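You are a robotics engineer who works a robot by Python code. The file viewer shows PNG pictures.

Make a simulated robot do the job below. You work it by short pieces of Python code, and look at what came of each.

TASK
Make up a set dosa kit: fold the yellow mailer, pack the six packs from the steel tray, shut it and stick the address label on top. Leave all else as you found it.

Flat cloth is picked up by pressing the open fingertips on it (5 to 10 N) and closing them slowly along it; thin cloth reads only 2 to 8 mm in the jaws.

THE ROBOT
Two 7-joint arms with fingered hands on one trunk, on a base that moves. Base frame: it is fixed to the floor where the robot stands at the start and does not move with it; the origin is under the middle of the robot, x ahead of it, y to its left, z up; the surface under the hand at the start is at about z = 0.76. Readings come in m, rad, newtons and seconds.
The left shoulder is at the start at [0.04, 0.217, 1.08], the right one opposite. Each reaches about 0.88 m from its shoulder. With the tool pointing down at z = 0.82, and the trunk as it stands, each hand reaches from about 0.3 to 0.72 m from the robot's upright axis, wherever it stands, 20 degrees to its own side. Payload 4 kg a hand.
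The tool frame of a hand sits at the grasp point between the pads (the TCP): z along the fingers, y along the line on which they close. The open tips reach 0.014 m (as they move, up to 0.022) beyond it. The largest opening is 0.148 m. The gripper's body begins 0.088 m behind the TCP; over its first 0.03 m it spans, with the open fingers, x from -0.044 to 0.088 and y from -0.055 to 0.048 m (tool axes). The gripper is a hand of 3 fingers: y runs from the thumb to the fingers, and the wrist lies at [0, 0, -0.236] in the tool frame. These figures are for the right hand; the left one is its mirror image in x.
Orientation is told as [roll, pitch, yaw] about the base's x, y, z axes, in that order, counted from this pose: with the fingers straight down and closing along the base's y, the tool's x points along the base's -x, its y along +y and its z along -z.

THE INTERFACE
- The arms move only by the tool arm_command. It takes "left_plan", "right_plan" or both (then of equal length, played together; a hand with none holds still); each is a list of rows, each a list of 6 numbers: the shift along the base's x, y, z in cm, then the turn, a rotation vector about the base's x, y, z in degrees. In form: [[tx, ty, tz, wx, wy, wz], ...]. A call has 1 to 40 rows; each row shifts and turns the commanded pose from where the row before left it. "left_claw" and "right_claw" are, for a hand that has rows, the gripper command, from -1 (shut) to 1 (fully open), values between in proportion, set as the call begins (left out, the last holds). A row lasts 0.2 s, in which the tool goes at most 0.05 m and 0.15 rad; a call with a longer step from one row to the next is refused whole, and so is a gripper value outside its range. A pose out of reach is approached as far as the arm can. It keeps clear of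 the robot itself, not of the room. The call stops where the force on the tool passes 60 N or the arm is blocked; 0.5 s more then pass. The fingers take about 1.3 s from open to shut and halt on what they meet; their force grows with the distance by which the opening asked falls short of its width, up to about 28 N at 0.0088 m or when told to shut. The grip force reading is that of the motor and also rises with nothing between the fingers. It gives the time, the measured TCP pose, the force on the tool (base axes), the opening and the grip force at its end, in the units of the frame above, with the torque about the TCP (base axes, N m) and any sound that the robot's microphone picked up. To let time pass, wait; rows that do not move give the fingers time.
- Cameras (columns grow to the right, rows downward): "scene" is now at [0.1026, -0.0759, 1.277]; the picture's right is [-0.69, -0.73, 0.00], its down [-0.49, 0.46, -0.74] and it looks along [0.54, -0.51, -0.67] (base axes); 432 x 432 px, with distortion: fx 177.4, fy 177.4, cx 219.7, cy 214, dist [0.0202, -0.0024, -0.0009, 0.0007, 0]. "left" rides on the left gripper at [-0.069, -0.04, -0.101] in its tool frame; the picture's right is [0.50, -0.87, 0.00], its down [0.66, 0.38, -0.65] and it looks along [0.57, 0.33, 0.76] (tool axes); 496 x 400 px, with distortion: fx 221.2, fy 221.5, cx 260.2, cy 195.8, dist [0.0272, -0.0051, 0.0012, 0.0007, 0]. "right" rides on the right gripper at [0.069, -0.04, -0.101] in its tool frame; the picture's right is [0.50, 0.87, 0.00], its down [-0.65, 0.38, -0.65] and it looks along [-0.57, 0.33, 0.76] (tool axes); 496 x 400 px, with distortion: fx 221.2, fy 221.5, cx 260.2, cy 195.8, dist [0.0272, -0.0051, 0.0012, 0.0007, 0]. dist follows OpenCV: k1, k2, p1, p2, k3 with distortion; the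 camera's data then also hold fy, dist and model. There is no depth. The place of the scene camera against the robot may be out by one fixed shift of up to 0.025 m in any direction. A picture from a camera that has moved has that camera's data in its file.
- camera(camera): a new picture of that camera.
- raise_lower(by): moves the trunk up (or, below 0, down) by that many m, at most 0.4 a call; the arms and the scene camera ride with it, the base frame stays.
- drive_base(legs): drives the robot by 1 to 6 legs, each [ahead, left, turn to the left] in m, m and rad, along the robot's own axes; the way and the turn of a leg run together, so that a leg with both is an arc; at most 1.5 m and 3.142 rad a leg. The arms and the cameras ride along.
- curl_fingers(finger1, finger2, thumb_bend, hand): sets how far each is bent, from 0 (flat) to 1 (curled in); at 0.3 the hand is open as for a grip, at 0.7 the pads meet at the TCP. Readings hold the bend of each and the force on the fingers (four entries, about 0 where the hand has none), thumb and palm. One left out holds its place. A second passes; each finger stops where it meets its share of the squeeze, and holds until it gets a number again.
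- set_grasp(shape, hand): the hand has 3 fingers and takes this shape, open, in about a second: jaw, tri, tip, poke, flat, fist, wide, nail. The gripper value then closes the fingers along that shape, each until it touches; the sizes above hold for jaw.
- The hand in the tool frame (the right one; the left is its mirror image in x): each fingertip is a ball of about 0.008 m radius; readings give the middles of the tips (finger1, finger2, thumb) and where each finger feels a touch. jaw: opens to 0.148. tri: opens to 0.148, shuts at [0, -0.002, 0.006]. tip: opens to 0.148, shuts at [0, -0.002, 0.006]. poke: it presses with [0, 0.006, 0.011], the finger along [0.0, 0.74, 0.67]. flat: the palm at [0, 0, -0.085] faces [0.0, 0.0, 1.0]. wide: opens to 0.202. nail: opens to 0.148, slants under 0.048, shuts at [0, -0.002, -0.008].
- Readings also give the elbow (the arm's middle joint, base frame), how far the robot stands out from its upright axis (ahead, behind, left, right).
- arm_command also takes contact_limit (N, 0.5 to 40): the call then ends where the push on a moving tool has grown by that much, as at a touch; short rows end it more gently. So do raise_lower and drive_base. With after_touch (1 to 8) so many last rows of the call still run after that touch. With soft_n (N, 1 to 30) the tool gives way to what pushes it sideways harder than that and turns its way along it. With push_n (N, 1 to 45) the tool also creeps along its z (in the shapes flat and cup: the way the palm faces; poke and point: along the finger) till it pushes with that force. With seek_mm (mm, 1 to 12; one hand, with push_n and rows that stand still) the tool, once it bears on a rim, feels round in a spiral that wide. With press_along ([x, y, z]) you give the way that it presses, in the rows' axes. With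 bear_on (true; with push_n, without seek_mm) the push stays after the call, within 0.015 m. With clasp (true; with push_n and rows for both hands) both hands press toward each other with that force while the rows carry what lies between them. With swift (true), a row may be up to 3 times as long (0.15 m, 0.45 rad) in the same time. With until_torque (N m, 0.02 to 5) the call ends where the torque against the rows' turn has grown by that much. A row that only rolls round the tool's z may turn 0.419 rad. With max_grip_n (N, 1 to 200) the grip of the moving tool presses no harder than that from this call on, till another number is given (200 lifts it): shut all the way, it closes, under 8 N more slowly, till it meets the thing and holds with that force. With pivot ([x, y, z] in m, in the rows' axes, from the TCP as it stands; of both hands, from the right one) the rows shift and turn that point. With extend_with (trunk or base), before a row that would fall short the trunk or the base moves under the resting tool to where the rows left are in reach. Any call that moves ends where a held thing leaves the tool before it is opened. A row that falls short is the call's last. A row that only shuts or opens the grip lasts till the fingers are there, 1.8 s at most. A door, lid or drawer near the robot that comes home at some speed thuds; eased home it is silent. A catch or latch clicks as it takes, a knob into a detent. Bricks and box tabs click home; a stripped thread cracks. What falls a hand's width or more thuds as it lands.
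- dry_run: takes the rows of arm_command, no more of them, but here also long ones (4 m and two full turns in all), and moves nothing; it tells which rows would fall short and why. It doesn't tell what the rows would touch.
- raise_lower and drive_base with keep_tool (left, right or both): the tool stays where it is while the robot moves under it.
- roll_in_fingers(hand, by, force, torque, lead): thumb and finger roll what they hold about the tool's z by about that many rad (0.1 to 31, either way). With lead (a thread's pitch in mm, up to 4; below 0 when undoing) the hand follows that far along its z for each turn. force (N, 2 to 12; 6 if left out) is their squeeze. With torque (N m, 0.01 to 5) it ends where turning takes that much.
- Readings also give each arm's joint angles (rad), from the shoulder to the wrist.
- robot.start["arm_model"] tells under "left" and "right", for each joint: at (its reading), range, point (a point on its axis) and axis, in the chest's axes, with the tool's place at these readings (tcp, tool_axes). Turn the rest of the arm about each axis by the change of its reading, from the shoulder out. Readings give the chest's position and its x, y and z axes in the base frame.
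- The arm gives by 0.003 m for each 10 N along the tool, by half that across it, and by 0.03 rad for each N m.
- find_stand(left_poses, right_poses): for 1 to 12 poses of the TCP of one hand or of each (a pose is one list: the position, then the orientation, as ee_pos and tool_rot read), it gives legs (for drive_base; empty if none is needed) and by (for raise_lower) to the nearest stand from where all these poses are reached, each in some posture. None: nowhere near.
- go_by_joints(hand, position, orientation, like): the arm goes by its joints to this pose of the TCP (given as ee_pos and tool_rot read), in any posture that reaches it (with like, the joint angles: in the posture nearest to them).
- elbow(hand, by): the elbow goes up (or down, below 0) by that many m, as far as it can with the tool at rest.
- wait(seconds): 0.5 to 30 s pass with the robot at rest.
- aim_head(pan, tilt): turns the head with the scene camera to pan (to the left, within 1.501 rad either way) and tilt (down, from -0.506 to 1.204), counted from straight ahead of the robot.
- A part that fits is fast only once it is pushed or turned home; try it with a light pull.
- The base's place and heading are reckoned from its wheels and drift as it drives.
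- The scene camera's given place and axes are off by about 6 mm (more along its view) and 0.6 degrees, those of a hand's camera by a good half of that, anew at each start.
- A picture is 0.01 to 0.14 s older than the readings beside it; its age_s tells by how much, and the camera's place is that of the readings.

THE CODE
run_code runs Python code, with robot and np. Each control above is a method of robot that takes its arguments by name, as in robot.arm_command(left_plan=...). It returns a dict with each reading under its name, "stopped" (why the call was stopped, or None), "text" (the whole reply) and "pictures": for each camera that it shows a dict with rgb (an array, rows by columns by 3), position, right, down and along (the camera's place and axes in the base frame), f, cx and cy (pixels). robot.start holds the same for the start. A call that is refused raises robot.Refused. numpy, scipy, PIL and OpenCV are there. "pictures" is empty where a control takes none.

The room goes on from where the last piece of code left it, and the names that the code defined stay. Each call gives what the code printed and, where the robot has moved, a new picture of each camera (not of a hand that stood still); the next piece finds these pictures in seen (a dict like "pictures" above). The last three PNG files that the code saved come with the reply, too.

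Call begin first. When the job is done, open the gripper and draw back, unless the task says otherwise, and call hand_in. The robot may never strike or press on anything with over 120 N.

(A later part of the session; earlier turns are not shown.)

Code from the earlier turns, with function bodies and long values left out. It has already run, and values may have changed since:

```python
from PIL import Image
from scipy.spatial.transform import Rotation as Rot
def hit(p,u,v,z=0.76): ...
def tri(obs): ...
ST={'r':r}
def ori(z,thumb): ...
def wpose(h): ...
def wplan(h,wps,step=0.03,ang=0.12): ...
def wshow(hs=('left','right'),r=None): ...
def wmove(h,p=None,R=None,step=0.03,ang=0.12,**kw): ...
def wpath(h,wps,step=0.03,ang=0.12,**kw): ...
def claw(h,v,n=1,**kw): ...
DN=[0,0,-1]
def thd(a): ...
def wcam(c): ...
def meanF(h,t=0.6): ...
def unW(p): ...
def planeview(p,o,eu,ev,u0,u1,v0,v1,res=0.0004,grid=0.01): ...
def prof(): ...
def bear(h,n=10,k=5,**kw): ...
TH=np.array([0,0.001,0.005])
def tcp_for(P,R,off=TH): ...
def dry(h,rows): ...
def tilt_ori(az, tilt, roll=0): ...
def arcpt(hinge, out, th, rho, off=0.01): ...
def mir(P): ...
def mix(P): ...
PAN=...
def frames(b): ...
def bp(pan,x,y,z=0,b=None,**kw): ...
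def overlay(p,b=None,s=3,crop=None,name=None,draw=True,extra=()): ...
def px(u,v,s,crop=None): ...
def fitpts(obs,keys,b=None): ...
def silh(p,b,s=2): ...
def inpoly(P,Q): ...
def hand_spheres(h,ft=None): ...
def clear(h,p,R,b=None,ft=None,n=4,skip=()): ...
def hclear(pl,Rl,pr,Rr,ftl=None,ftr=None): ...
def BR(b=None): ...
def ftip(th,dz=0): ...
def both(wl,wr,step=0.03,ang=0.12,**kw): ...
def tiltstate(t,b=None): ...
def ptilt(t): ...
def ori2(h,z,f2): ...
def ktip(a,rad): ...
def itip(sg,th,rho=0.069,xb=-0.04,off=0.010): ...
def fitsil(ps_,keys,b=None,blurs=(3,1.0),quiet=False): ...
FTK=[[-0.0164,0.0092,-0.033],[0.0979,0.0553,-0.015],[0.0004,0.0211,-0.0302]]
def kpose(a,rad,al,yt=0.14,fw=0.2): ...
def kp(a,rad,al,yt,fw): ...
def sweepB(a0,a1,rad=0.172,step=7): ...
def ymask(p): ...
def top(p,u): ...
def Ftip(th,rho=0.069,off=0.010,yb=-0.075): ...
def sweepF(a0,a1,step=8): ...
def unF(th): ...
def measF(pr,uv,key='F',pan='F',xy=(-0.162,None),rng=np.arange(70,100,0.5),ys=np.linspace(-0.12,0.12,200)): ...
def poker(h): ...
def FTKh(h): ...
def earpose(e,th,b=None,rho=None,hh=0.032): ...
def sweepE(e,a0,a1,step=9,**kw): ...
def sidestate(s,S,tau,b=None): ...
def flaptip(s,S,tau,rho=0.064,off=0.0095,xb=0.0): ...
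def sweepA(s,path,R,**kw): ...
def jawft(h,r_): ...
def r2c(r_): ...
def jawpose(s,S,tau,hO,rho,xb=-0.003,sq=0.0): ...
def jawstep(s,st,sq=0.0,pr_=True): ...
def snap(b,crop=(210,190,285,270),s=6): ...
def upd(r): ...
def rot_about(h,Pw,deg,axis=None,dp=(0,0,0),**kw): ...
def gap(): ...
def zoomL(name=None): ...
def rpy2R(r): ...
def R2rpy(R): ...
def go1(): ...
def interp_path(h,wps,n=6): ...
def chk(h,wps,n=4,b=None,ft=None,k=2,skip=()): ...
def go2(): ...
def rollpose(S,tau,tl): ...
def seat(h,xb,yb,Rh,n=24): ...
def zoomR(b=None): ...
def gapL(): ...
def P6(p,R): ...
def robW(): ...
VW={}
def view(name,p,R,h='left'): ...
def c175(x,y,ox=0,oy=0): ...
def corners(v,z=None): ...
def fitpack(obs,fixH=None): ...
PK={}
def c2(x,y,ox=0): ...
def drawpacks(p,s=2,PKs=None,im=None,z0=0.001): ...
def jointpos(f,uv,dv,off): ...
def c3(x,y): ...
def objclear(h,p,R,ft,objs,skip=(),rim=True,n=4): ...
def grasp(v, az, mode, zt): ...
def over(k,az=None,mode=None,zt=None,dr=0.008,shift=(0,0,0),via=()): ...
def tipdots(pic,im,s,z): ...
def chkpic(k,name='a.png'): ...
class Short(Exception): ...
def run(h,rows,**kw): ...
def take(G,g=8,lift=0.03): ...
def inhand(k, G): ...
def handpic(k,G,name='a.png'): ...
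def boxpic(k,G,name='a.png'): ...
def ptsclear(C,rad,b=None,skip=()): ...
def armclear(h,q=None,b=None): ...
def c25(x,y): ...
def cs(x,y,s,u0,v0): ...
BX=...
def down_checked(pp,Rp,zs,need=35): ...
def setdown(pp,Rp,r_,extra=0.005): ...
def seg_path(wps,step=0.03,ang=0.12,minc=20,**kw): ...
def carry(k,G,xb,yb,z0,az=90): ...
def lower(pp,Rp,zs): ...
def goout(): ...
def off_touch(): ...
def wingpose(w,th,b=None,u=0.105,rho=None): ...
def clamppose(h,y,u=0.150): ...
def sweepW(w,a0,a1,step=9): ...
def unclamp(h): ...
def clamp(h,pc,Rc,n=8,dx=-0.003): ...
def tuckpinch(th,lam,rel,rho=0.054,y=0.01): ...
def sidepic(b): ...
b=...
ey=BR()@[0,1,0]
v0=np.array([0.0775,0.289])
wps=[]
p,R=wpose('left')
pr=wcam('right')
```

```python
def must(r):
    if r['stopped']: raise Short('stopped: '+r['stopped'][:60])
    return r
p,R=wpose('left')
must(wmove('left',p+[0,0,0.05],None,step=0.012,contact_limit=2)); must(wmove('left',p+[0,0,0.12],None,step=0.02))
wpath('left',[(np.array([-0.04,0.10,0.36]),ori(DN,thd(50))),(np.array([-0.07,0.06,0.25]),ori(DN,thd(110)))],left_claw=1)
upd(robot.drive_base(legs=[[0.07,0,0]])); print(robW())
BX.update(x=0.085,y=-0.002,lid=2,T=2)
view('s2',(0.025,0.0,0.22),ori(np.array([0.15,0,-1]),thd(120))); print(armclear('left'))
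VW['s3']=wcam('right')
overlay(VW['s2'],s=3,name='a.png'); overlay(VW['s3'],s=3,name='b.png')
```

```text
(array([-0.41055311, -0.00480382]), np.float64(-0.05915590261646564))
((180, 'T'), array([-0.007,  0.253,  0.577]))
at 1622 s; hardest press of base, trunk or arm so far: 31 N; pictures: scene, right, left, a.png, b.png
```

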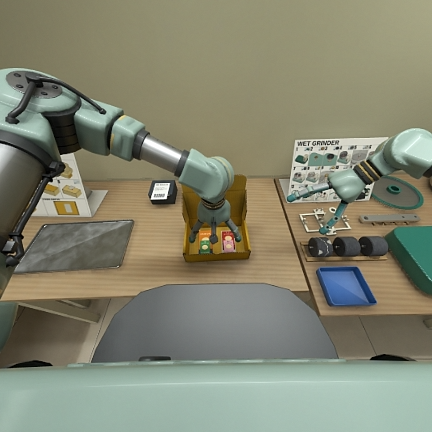

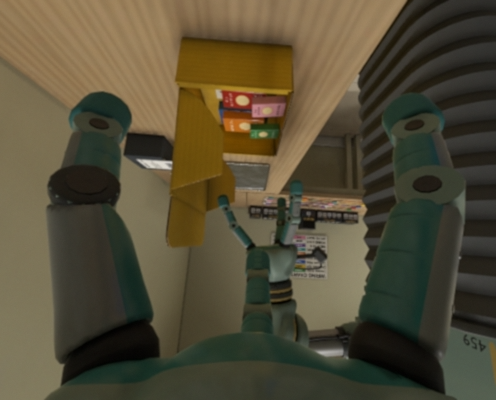

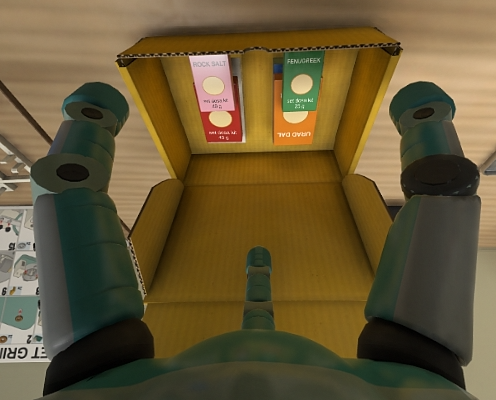

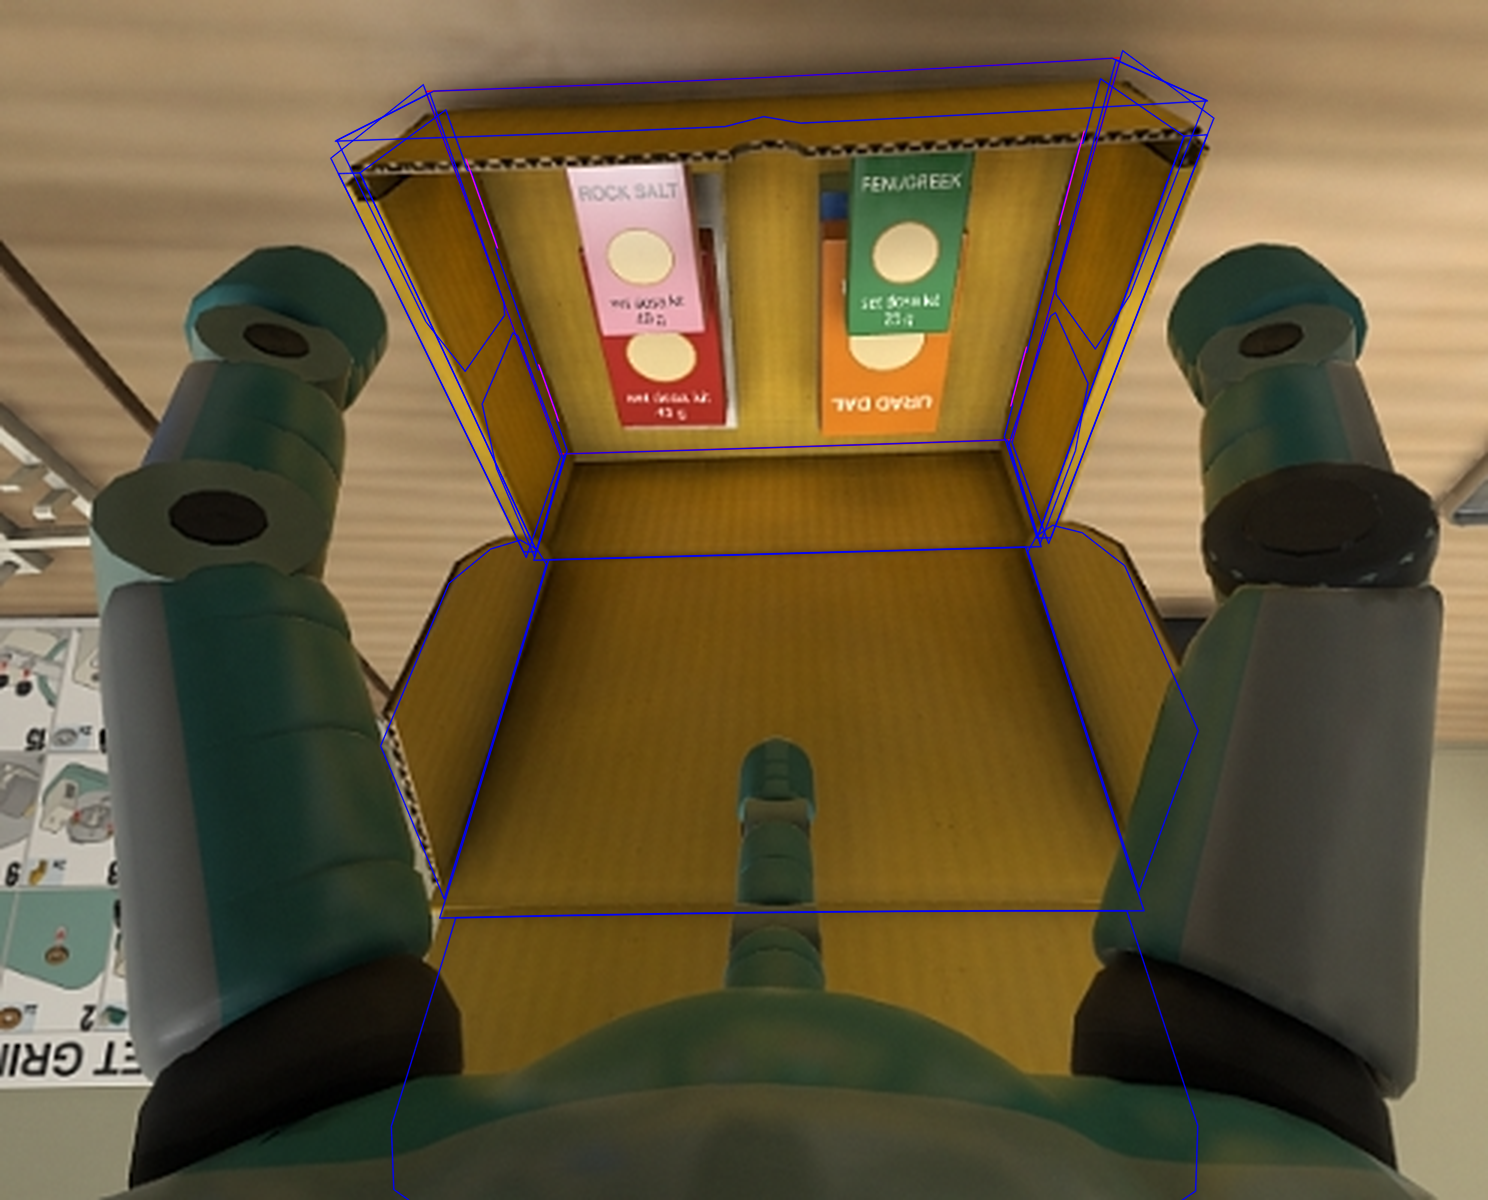

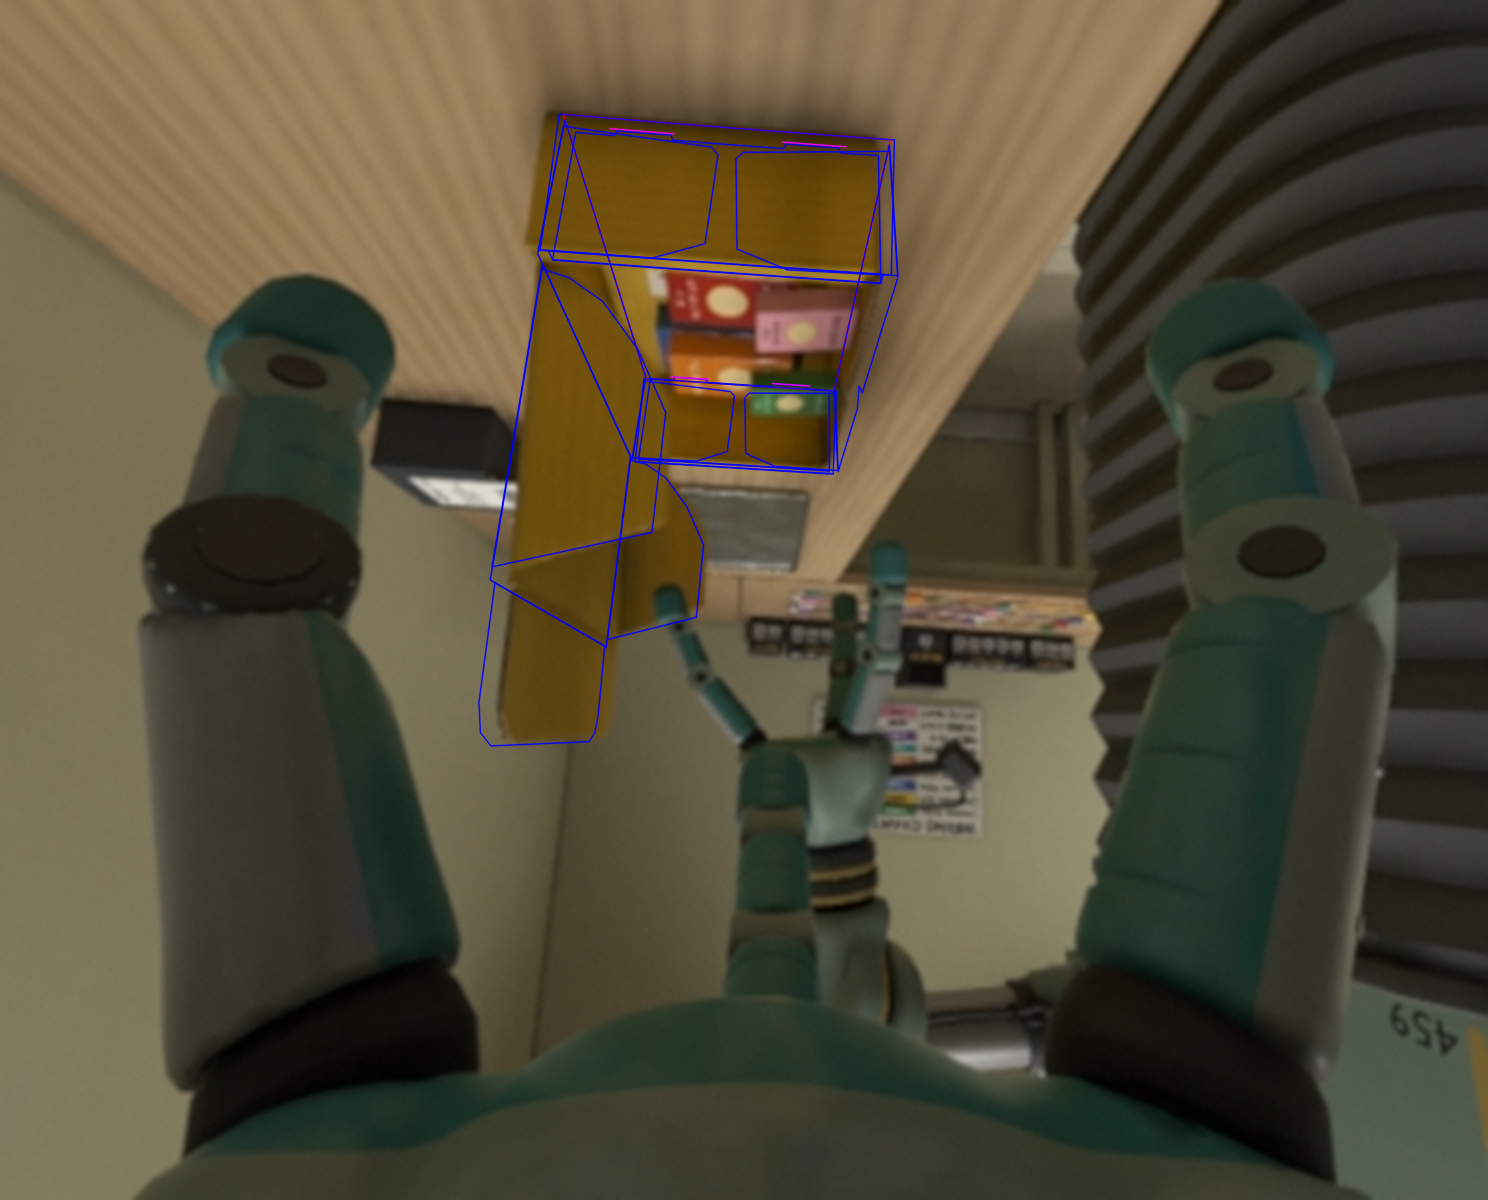

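```python
s2,s3=VW['s2'],VW['s3']
BX=fitpts([(s2,'F',(-0.162,-0.125),c3(352,172)),(s2,'F',(-0.162,0.125),c3(1200,131)),(s2,'base',(0.083,-0.1205),c3(573,463)),(s2,'base',(0.083,0.1205),c3(1002,450)),(s2,'base',(-0.086,-0.128),c3(434,114)),(s2,'base',(-0.086,0.128),c3(1127,82)),
 (s2,'B',(0.163,-0.1175),c3(549,557)),(s2,'B',(0.163,0.1175),c3(1028,545)),(s2,'lid',(0.326,-0.1175),c3(435,909)),(s2,'wR',(0.236,-0.187),c3(450,567)),(s2,'wL',(0.236,0.187),c3(1122,545)),
 (s3,'base',(0.086,-0.129),c3(547,113)),(s3,'base',(-0.086,-0.129),c3(877,139)),(s3,'SR',(0.086,-0.207),c3(527,246)),(s3,'lid',(0.326,-0.1175),c3(509,579)),(s3,'wR',(0.297,-0.187),c3(666,522)),(s3,'T',(0.396,-0.104),c3(503,735))],['x','y','yaw','F','B','lid','T','wL','wR'])
def tobox(P): return BR().T@(P-[BX['x'],BX['y'],0])
for n,z,pts in (('pink',0.064,[(604,333),(702,331),(568,168),(685,165)]),('green',0.0605,[(848,335),(949,332),(856,156),(973,153)]),('red',0.0485,[(622,427),(726,425),(582,233),(713,230)]),('orange',0.0435,[(822,435),(936,431),(822,240),(967,234)])):
    print(n,[(tobox(hit(s2,*c3(*q),z))[:2]*1000).round(1).tolist() for q in pts])
for n,a,c in (('pinkBR',(604,333),(756,318)),('pinkBL',(702,331),(757,352)),('greenBR',(848,335),(748,396)),('greenBL',(949,332),(752,417))):
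    X_,res=tri([(s2,*c3(*a)),(s3,*c3(*c))]); print(n,(tobox(X_)*1000).round(1),res)
overlay(s3,s=8,crop=(190,75,300,165),name='a.png',draw=False)
```

```text
{'x': 0.093, 'y': -0.0002, 'yaw': 2.0, 'F': 85.3, 'B': 93.3, 'lid': -1.5, 'T': -0.7, 'wL': 93.1, 'wR': 92.4} res [ 0.7 -0.6  0.1  0.3  1.8  0.  -1.  -0.1  0.9 -1.1 -2.9 -1.4  0.7  0.5
  0.2  0.1 -0.8  0.3 -0.3 -0.   0.1  1.3 -1.4  0.1  0.3  0.1 -1.1  1.5
  0.6  0.7  0.7  1.4 -0.   1.6]
pink [[-28.9, -67.2], [-28.3, -29.3], [-84.6, -65.0], [-84.1, -27.4]]
green [[-22.5, 27.3], [-22.1, 66.8], [-83.4, 27.5], [-82.6, 64.9]]
red [[25.4, -74.9], [26.1, -26.5], [-59.1, -70.5], [-58.5, -22.5]]
orange [[37.2, 18.3], [37.1, 72.5], [-51.5, 17.5], [-51.3, 71.6]]
pinkBR [-27.8 -66.8  65. ] [array([0.5, 1.3]), array([ 0.7, -0.4])]
pinkBL [-27.6 -29.2  64.1] [array([0.2, 0.6]), array([ 0.3, -0.2])]
greenBR [-22.2  27.6  63.9] [array([0.4, 1.8]), array([ 0.8, -0.5])]
greenBL [-22.9  66.4  61.9] [array([0., 0.]), array([-0., -0.])]
at 1622 s; hardest press of base, trunk or arm so far: 31 N; pictures: a.png
```

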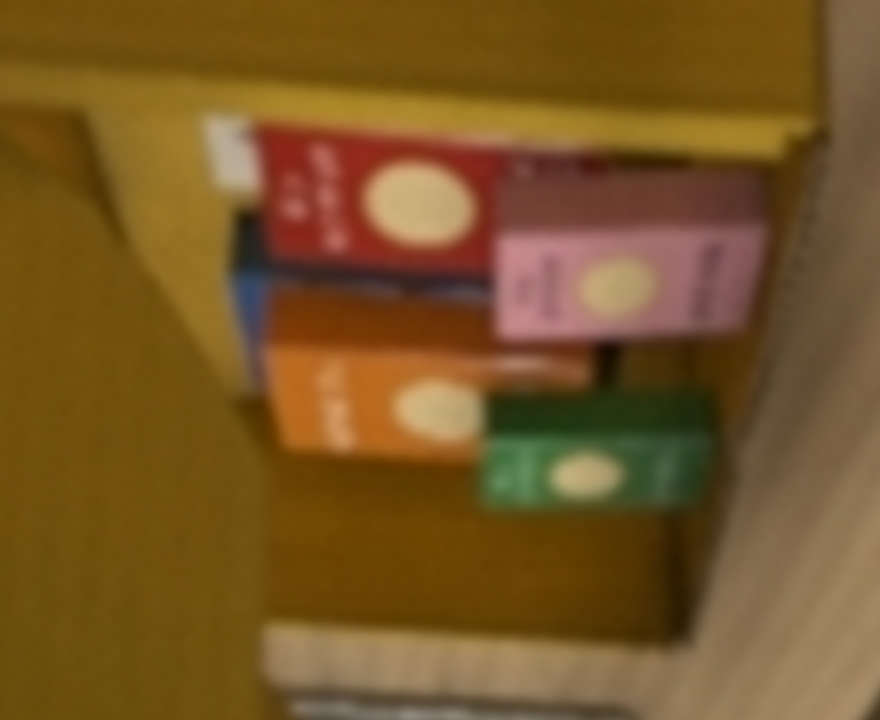

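```python
print('white',[(tobox(hit(s2,*c3(*q),0.027))[:2]*1000).round(1).tolist() for q in [(738,428),(725,176)]],'blue',[(tobox(hit(s2,*c3(*q),0.0225))[:2]*1000).round(1).tolist() for q in [(822,197)]])
def boxpk(k,xb,yb,top,da=0): c=bp('base',xb,yb,0); return np.r_[c[:2],BX['yaw']+da,PK[k][3:5],top]
INB={'white':boxpk('white',-0.008,-0.050,0.027),'blue':boxpk('blue',-0.006,0.045,0.0225),'red':boxpk('red',-0.015,-0.0485,0.0485,-2),'orange':boxpk('orange',-0.007,0.045,0.0445),'pink':boxpk('pink',-0.058,-0.047,0.0645,-2),'green':boxpk('green',-0.0545,0.047,0.062)}
def regrip_pose(k,dx=0.0):
    v=INB[k]; R=ori(DN,thd(120+v[2])); e=np.array(thd(v[2])); return np.r_[v[:2]+(0.0147+dx)*e[:2],v[5]-0.0048+0.006],R
for k,mv in (('pink',0.043),('green',0.047)):
    p_,R_=regrip_pose(k)
    for d in (0,mv): print(k,d,clear('left',p_+[d,0,0],R_,ft=jawft('left',0.037),skip=('base',)),'|',objclear('left',p_+[d,0,0],R_,jawft('left',0.037),INB,rim=False,n=3))
p_,R_=regrip_pose('pink')
wmove('left',np.r_[p_[:2],0.17],R_,left_claw=r2c(0.037)); must(wmove('left',np.r_[p_[:2],0.088],R_,step=0.015)); upd(robot.wait(seconds=0.5))
pic=wcam('left'); Image.fromarray(tipdots(pic,drawpacks(pic,2.5,{'p':INB['pink']},z0=0.0485),2.5,0.0645)).save('a.png'); print(ST['r']['left_fingertips'],armclear('left'))
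```

```text
white [[43.5, -23.3], [-68.8, -18.2]] blue [[-58.7, 18.3]]
pink 0 f1m-F:12 thm-F:15 f1T-F:17 thT-F:19 | f2T-red:3 f1T-pink:5 f2T-white:25
pink 0.043 f2p-lid:6 f2m-lid:12 wrist-T:12 f1m-IR:20 | f1T-red:6 f1T-pink:8 f2T-white:25
green 0 thm-F:16 f1m-F:17 thm-IL:20 thm-sL:20 | f1T-green:5 f2T-orange:5 f1m-pink:27
green 0.047 f2p-lid:-2 f2m-lid:4 wrist-T:5 f2m-B:12 | f1T-orange:5 thT-green:8 f2T-blue:27
[[-0.0323, 0.0189, 0.0061], [0.0324, 0.019, 0.0059], [0.0004, -0.0368, 0.0063]] ((70, 'T'), array([-0.006,  0.192,  0.46 ]))
at 1627 s; hardest press of base, trunk or arm so far: 31 N; pictures: scene, left, a.png
```

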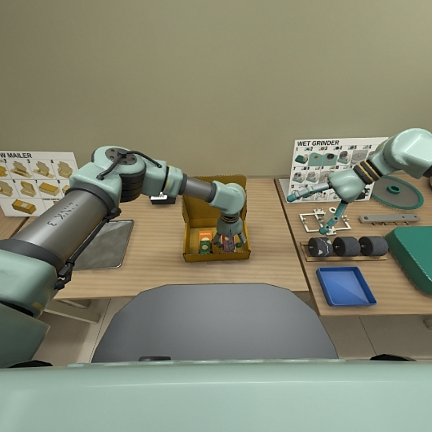

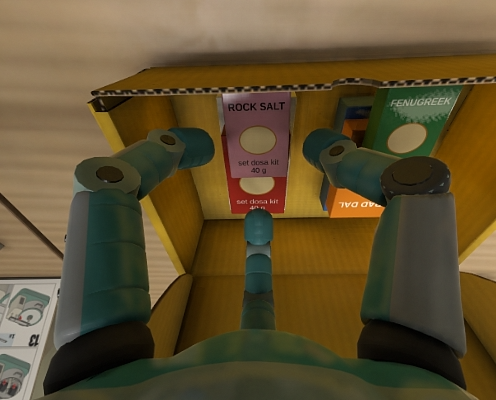

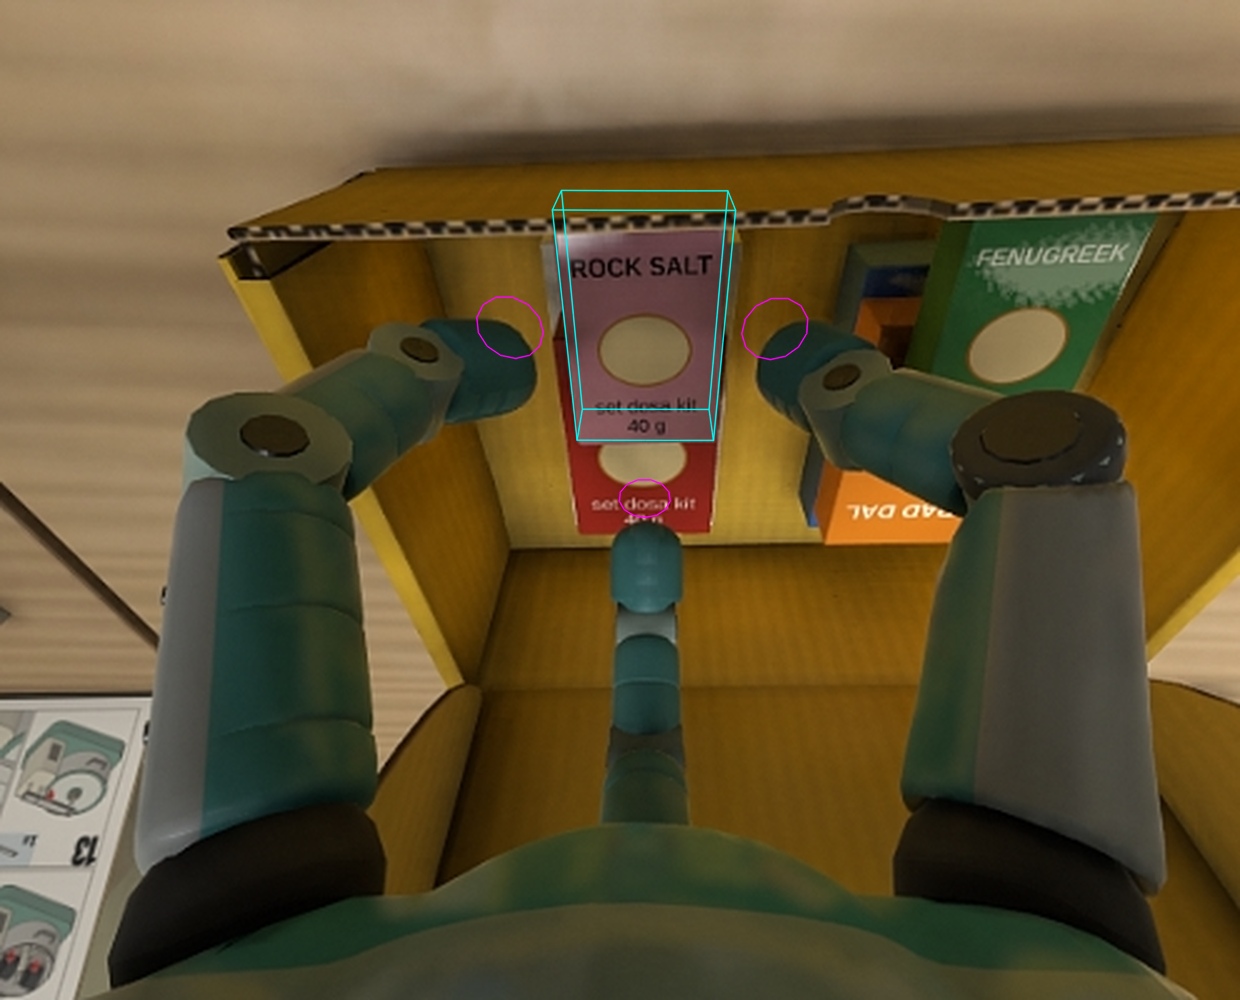

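```python
def shift_back(k,mv,dx=0.005):
    p_,R_=regrip_pose(k,dx); e=np.array(thd(INB[k][2]))
    must(wmove('left',np.r_[p_[:2],0.086],R_,step=0.01)); must(wmove('left',p_,R_,step=0.005,contact_limit=2.5))
    claw('left',-1,n=3,max_grip_n=5); upd(robot.wait(seconds=1.0)); print(ST['r']['left_finger forces'],ST['r'].get('left_touch'),ST['r']['left_mean force'])
    ff=ST['r']['left_finger forces']
    if min(ff[0],ff[4])<1: raise Short('no grip')
    must(wpath('left',[(p_+0.004*e+[0,0,0.003],R_),(p_+mv*e+[0,0,0.003],R_)],step=0.005,contact_limit=3))
    wmove('left',p_+mv*e+[0,0,-0.002],R_,step=0.002,contact_limit=1.5)
    claw('left',r2c(0.037),n=5); upd(robot.wait(seconds=1.0)); print(ST['r']['left_fingertips'],ST['r']['left_finger forces'])
    p=wpose('left')[0]; must(wmove('left',p+[-0.002,0,0.028],R_,step=0.008,contact_limit=2.5))
    INB[k][:2]+=mv*e[:2]
shift_back('pink',0.037)
p_,R_=regrip_pose('green',0.005); wmove('left',np.r_[wpose('left')[0][:2]-[0.02,0],0.10],None); wmove('left',np.r_[p_[:2],0.10],R_); wmove('left',np.r_[p_[:2],0.086],R_); upd(robot.wait(seconds=0.5))
pic=wcam('left'); Image.fromarray(tipdots(pic,drawpacks(pic,2.5,{k:INB[k] for k in ('pink','green')},z0=0.047),2.5,0.062)).save('a.png'); print(armclear('left'))
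```

```text
[2.7, 3.0, 0.0, 0.0, 2.7, 0.0] [[-0.0233, 0.0099, 0.0062], [0.0105, 0.0055, 0.0068], [-0.0028, -0.0237, 0.0057]] [1.1, -0.29, 0.13]
  !! STOP stopped in row 3 (left hand): the force on the tool changed by as much as was asked; the commanded pose now li
[[-0.032, 0.0191, 0.0061], [0.0322, 0.0183, 0.0064], [0.0004, -0.0364, 0.0068]] [0.1, 0.0, 0.1, 0.1, 0.1, 0.0]
((59, 'T'), array([-0.011,  0.284,  0.462]))
at 1644 s; hardest press of base, trunk or arm so far: 31 N; pictures: scene, left, a.png
```

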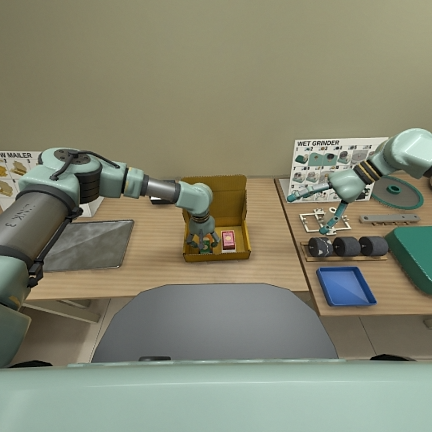

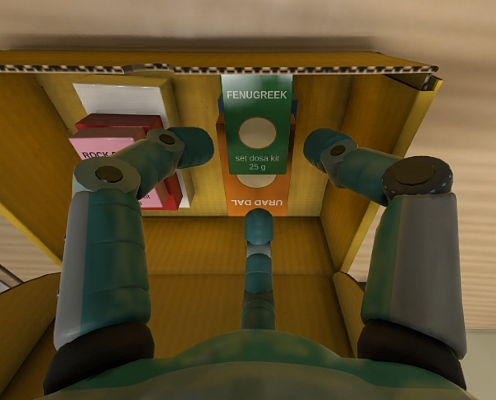

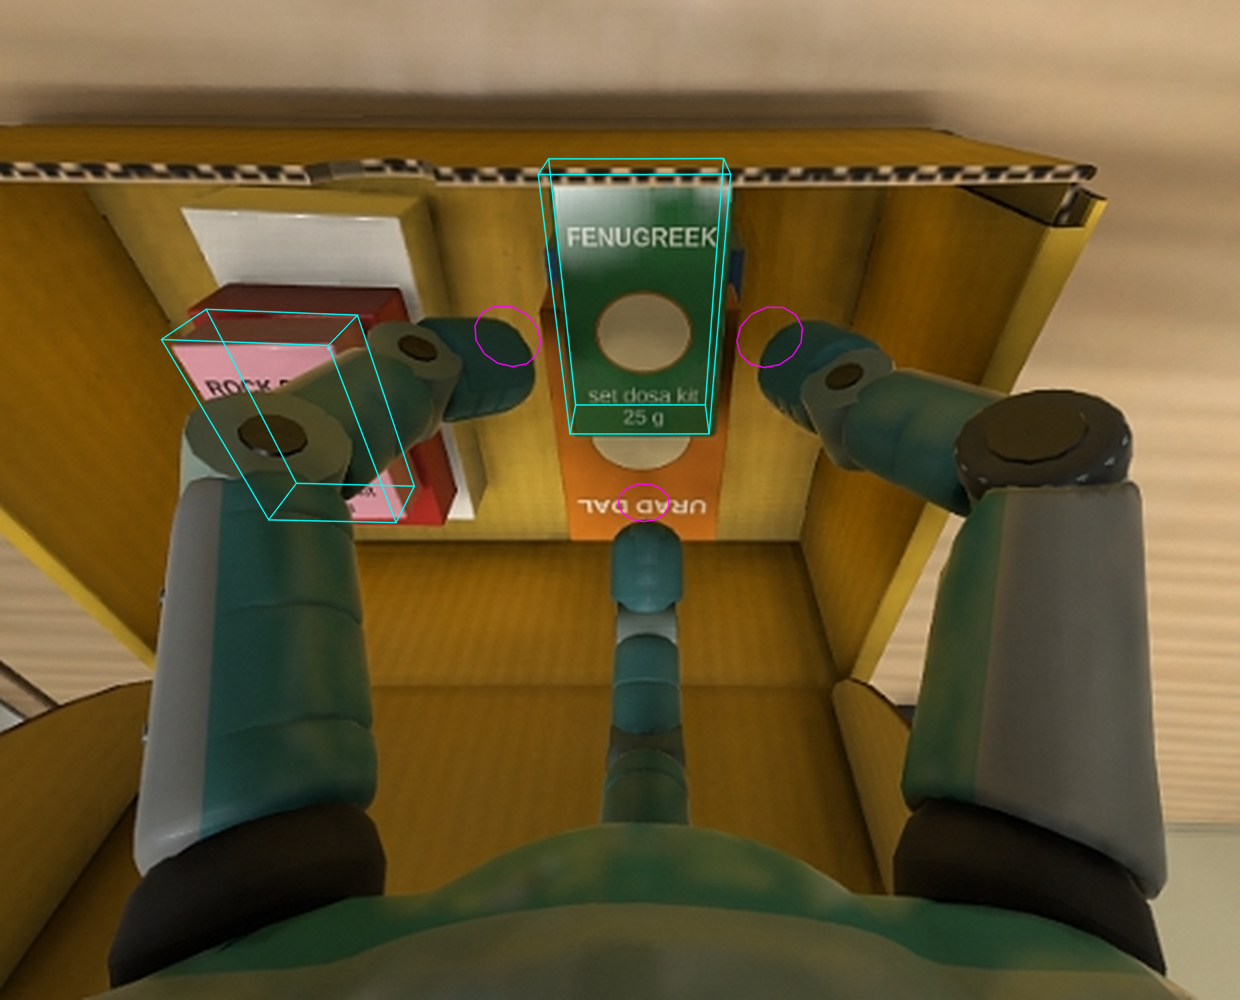

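```python
shift_back('green',0.033); print(armclear('left'))
p=wpose('left')[0]; wpath('left',[(p+[-0.03,0,0.03],None),(np.array([0.02,0.02,0.2]),None)],left_claw=1) if False else None
wpath('left',[(p+[-0.03,-0.005,0.03],None),(np.array([0.02,0.01,0.2]),None)])
claw('left',1,n=4,max_grip_n=200)
view('s2',(0.02,0.0,0.21),ori(np.array([0.15,0,-1]),thd(120))); VW['s3']=wcam('right')
pic=VW['s2']; Image.fromarray(drawpacks(pic,3,{k:INB[k] for k in ('pink','green')},im=overlay(pic,s=3),z0=0.047)).save('a.png'); overlay(VW['s3'],s=5,crop=(140,20,320,270),name='b.png')
```

```text
[2.9, 3.1, 0.0, 0.1, 2.7, 0.0] [[-0.0222, 0.0096, 0.0057], [0.0113, 0.0064, 0.0057], [-0.0034, -0.0253, 0.0061]] [1.5, -0.87, 0.23]
[[-0.0317, 0.0186, 0.0059], [0.0319, 0.0191, 0.0064], [0.0006, -0.038, 0.0061]] [0.0, 0.1, 0.0, 0.0, 0.1, 0.0]
((32, 'T'), array([-0.01 ,  0.274,  0.463]))
at 1661 s; hardest press of base, trunk or arm so far: 31 N; pictures: scene, left, a.png, b.png
```

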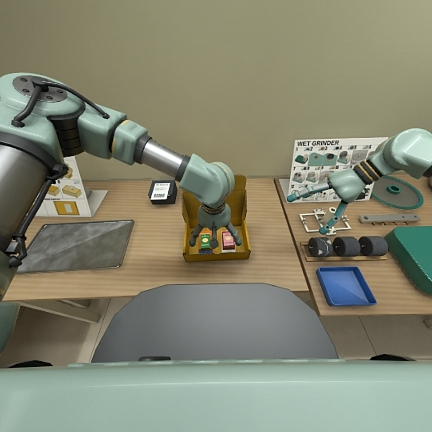

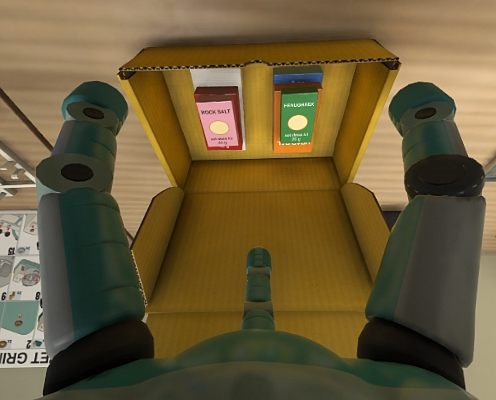

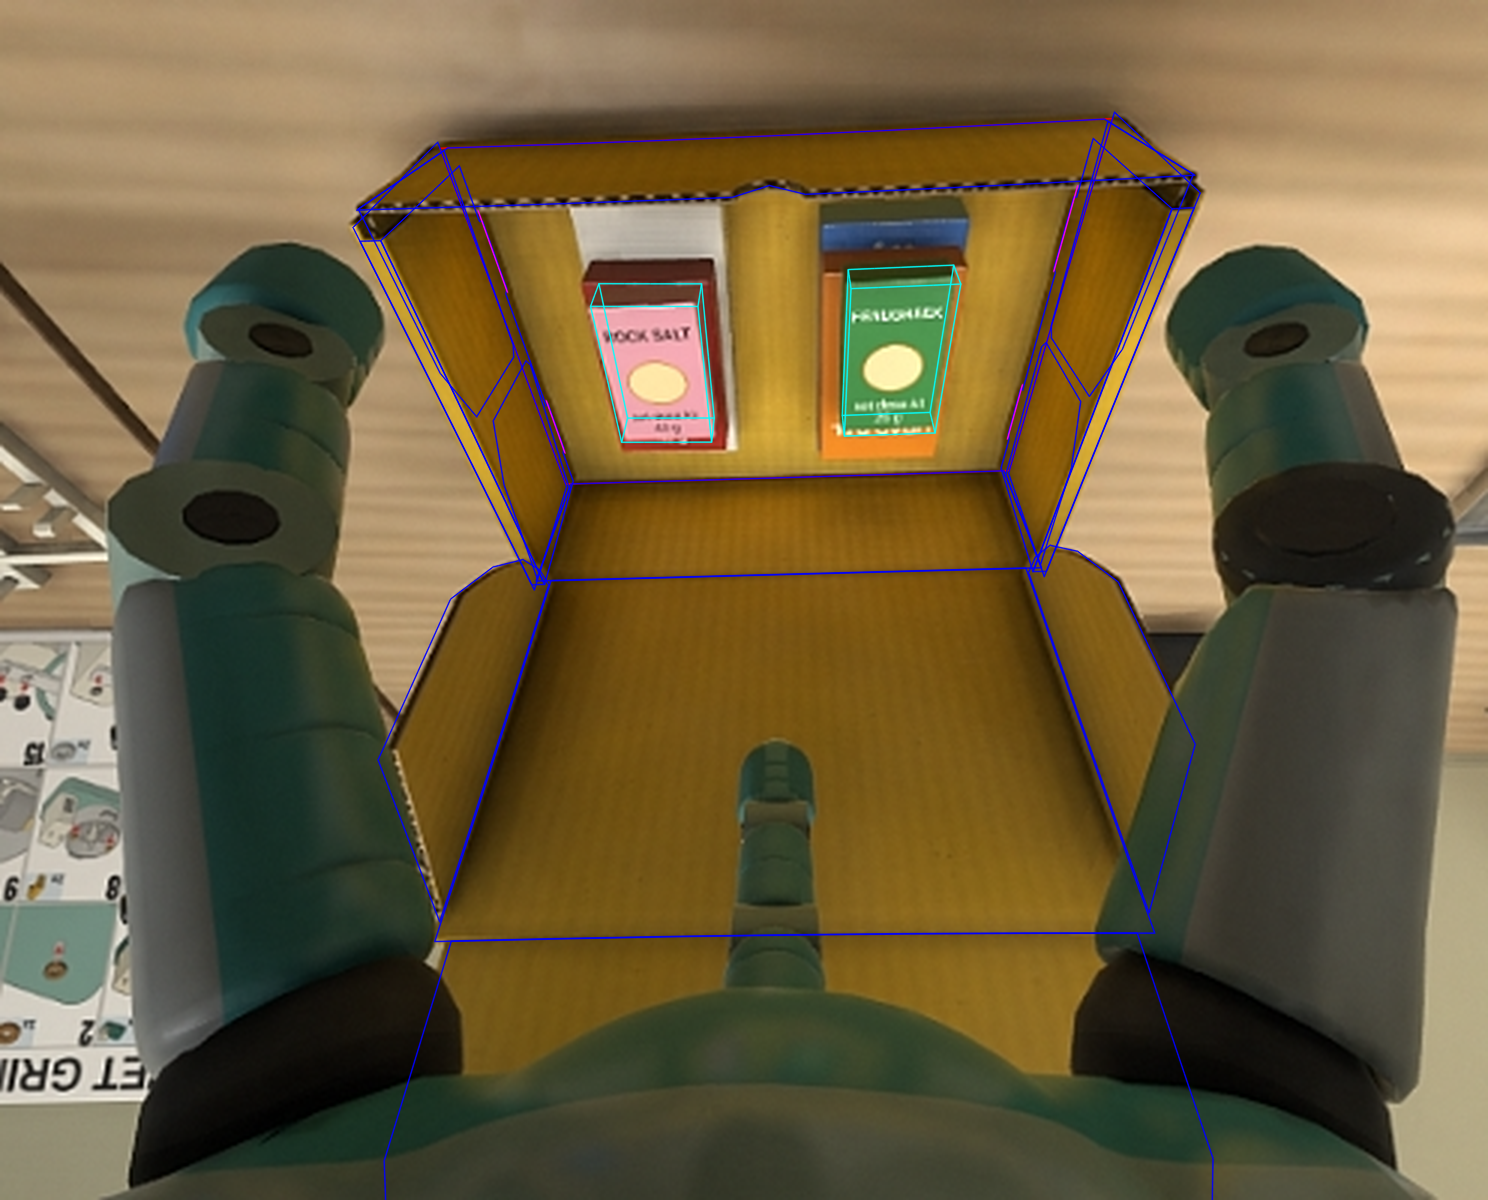

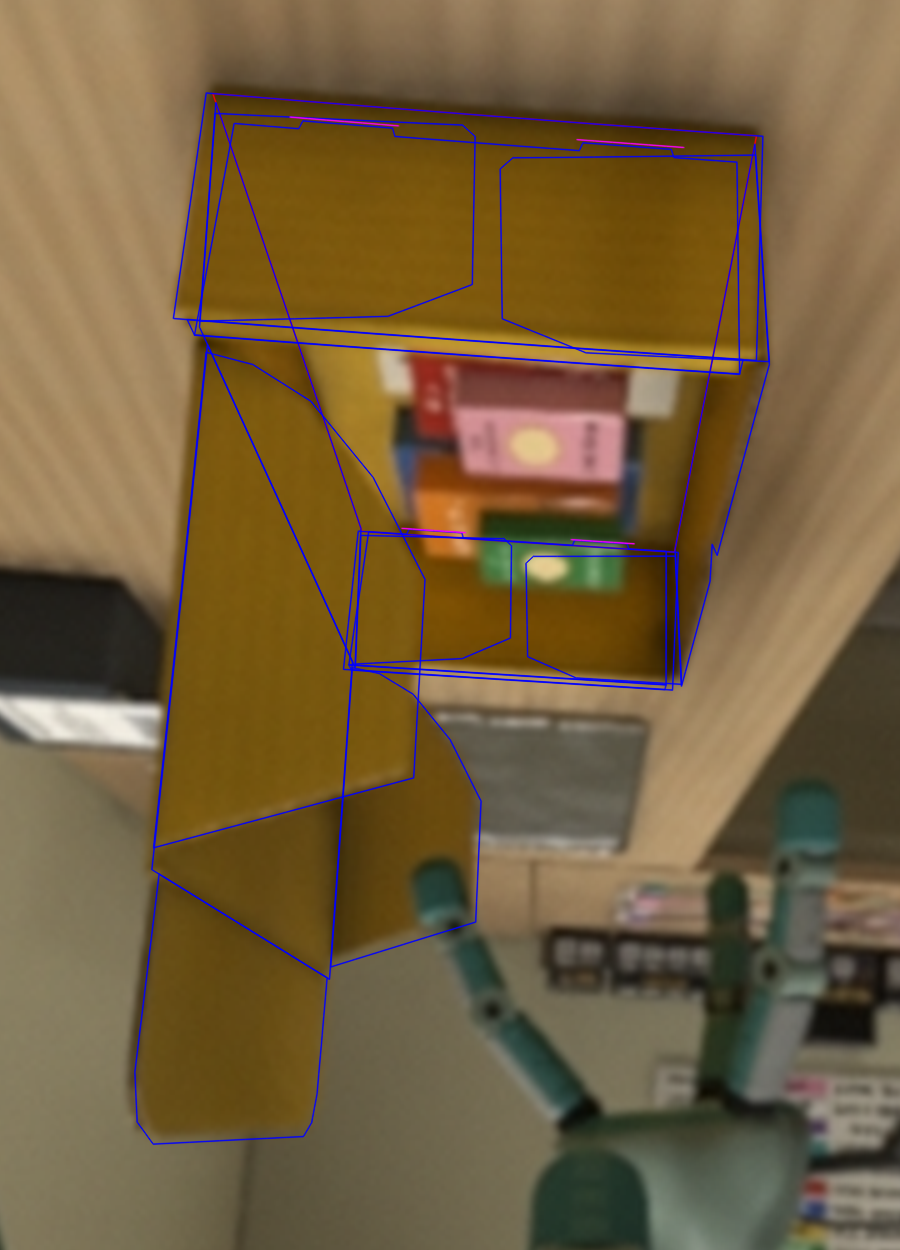

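```python
import inspect
print(BX); print(PAN)
wshow()
```

```text
{'F': 85.31873747199634, 'B': 93.32016425220111, 'eFL': 91, 'eFR': 91, 'eBL': 89, 'eBR': 91, 'SL': 90, 'SR': 90, 'sL': 90, 'sR': 90, 'IL': 90, 'IR': 90, 'lid': -1.4686144548089475, 'wL': 93.10810622298364, 'wR': 92.3789664898994, 'T': -0.6600157744302945, 'x': 0.09302808467126722, 'y': -0.00016609195478323982, 'yaw': 1.9711331210937473, 'z': 0.0, 'pitch': 0.0, 'roll': 0.0}
{'base': (None, None, None, [(-0.084, -0.128), (-0.084, 0.128), (0.084, 0.128), (0.084, -0.128)]), 'F': ('base', (-0.084, 0), (-1, 0), [(-0.084, -0.125), (-0.162, -0.125), (-0.162, -0.011), (-0.151, 0), (-0.162, 0.011), (-0.162, 0.125), (-0.084, 0.125)]), 'B': ('base', (0.084, 0), (1, 0), [(0.084, -0.125), (0.163, -0.125), (0.163, 0.125), (0.084, 0.125)]), 'eFL': ('F', (0, 0.125), (0, 1), [(-0.088, 0.125), (-0.088, 0.201), (-0.092, 0.205), (-0.145, 0.205), (-0.157, 0.18), (-0.161, 0.125)]), 'eFR': ('F', (0, -0.125), (0, -1), [(-0.088, -0.125), (-0.088, -0.201), (-0.092, -0.205), (-0.145, -0.205), (-0.157, -0.18), (-0.161, -0.125)]), 'eBL': ('B', (0, 0.125), (0, 1), [(0.088, 0.125), (0.088, 0.201), (0.092, 0.205), (0.145, 0.205), (0.157, 0.18), (0.161, 0.125)]), 'eBR': ('B', (0, -0.125), (0, -1), [(0.088, -0.125), (0.088, -0.201), (0.092, -0.205), (0.145, -0.205), (0.157, -0.18), (0.161, -0.125)]), 'SL': ('base', (0, 0.128), (0, 1), [(-0.086, 0.128), (-0.086, 0.207), (0.086, 0.207), (0.086, 0.128)]), 'SR': ('base', (0, -0.128), (0, -1), [(-0.086, -0.128), (-0.086, -0.207), (0.086, -0.207), (0.086, -0.128)]), 'sL': ('SL', (0, 0.207), (0, 1), [(-0.082, 0.207), (-0.082, 0.2135), (0.082, 0.2135), (0.082, 0.207)]), 'sR': ('SR', (0, -0.207), (0, -1), [(-0.082, -0.207), (-0.082, -0.2135), (0.082, -0.2135), (0.082, -0.207)]), 'IL': ('sL', (0, 0.2135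), (0, 1), [(-0.082, 0.2135), (-0.079, 0.289), (-0.059, 0.289), (-0.058, 0.292), (-0.03, 0.292), (-0.029, 0.289), (0.029, 0.289), (0.03, 0.292), (0.058, 0.292), (0.059, 0.289), (0.079, 0.289), (0.082, 0.2135)]), 'IR': ('sR', (0, -0.2135), (0, -1), [(-0.082, -0.2135), (-0.079, -0.289), (-0.059, -0.289), (-0.058, -0.292), (-0.03, -0.292), (-0.029, -0.289), (0.029, -0.289), (0.03, -0.292), (0.058, -0.292), (0.059, -0.289), (0.079, -0.289), (0.082, -0.2135)]), 'lid': ('B', (0.163, 0), (1, 0), [(0.163, -0.1175), (0.326, -0.1175), (0.326, 0.1175), (0.163, 0.1175)]), 'wL': ('lid', (0, 0.118), (0, 1), [(0.166, 0.118), (0.169, 0.132), (0.18, 0.15), (0.204, 0.17), (0.236, 0.187), (0.297, 0.187), (0.32, 0.118)]), 'wR': ('lid', (0, -0.118), (0, -1), [(0.166, -0.118), (0.169, -0.132), (0.18, -0.15), (0.204, -0.17), (0.236, -0.187), (0.297, -0.187), (0.32, -0.118)]), 'T': ('lid', (0.326, 0), (1, 0), [(0.326, -0.112), (0.38, -0.112), (0.393, -0.106), (0.399, -0.092), (0.399, 0.092), (0.393, 0.106), (0.38, 0.112), (0.326, 0.112)])}
left W [ 19.4  -0.5 209.7] z [ 0.15 -0.   -0.99] th [-0.49  0.87 -0.07] F [-0.6 -0.4 -0.2] w 0.1471 ff [0.1, 0.1, 0.0, 0.0, 0.0] q [1.75, 0.18, -2.04, 1.96, 1.78, -1.34, 1.14]
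right W [  57.9 -289.8  269.3] z [-0.   0.6 -0.8] th [ 0.91 -0.34 -0.26] F [-0.5 -0.3 -0.4] w 0.1473 ff [0.1, 0.0, 0.1, 0.0, 0.0] q [1.31, 1.16, -1.4, 1.69, 2.46, -1.44, -1.88]
   left joints allow a turn about the tool's z of : [4.189, -1.92]
   hardest press of base, trunk or arm so far : 31 N
at 1661 s; hardest press of base, trunk or arm so far: 31 N; pictures: none, as the robot has not moved
```

```python
print(TH, FTK)
ps=wcam('scene'); overlay(ps,s=2.3,name='/tmp/a.png')
pr=wcam('right'); overlay(pr,s=2,name='/tmp/b.png')
```

```text
[0.    0.001 0.005] [[-0.0164, 0.0092, -0.033], [0.0979, 0.0553, -0.015], [0.0004, 0.0211, -0.0302]]
at 1661 s; hardest press of base, trunk or arm so far: 31 N; pictures: a.png, b.png
```

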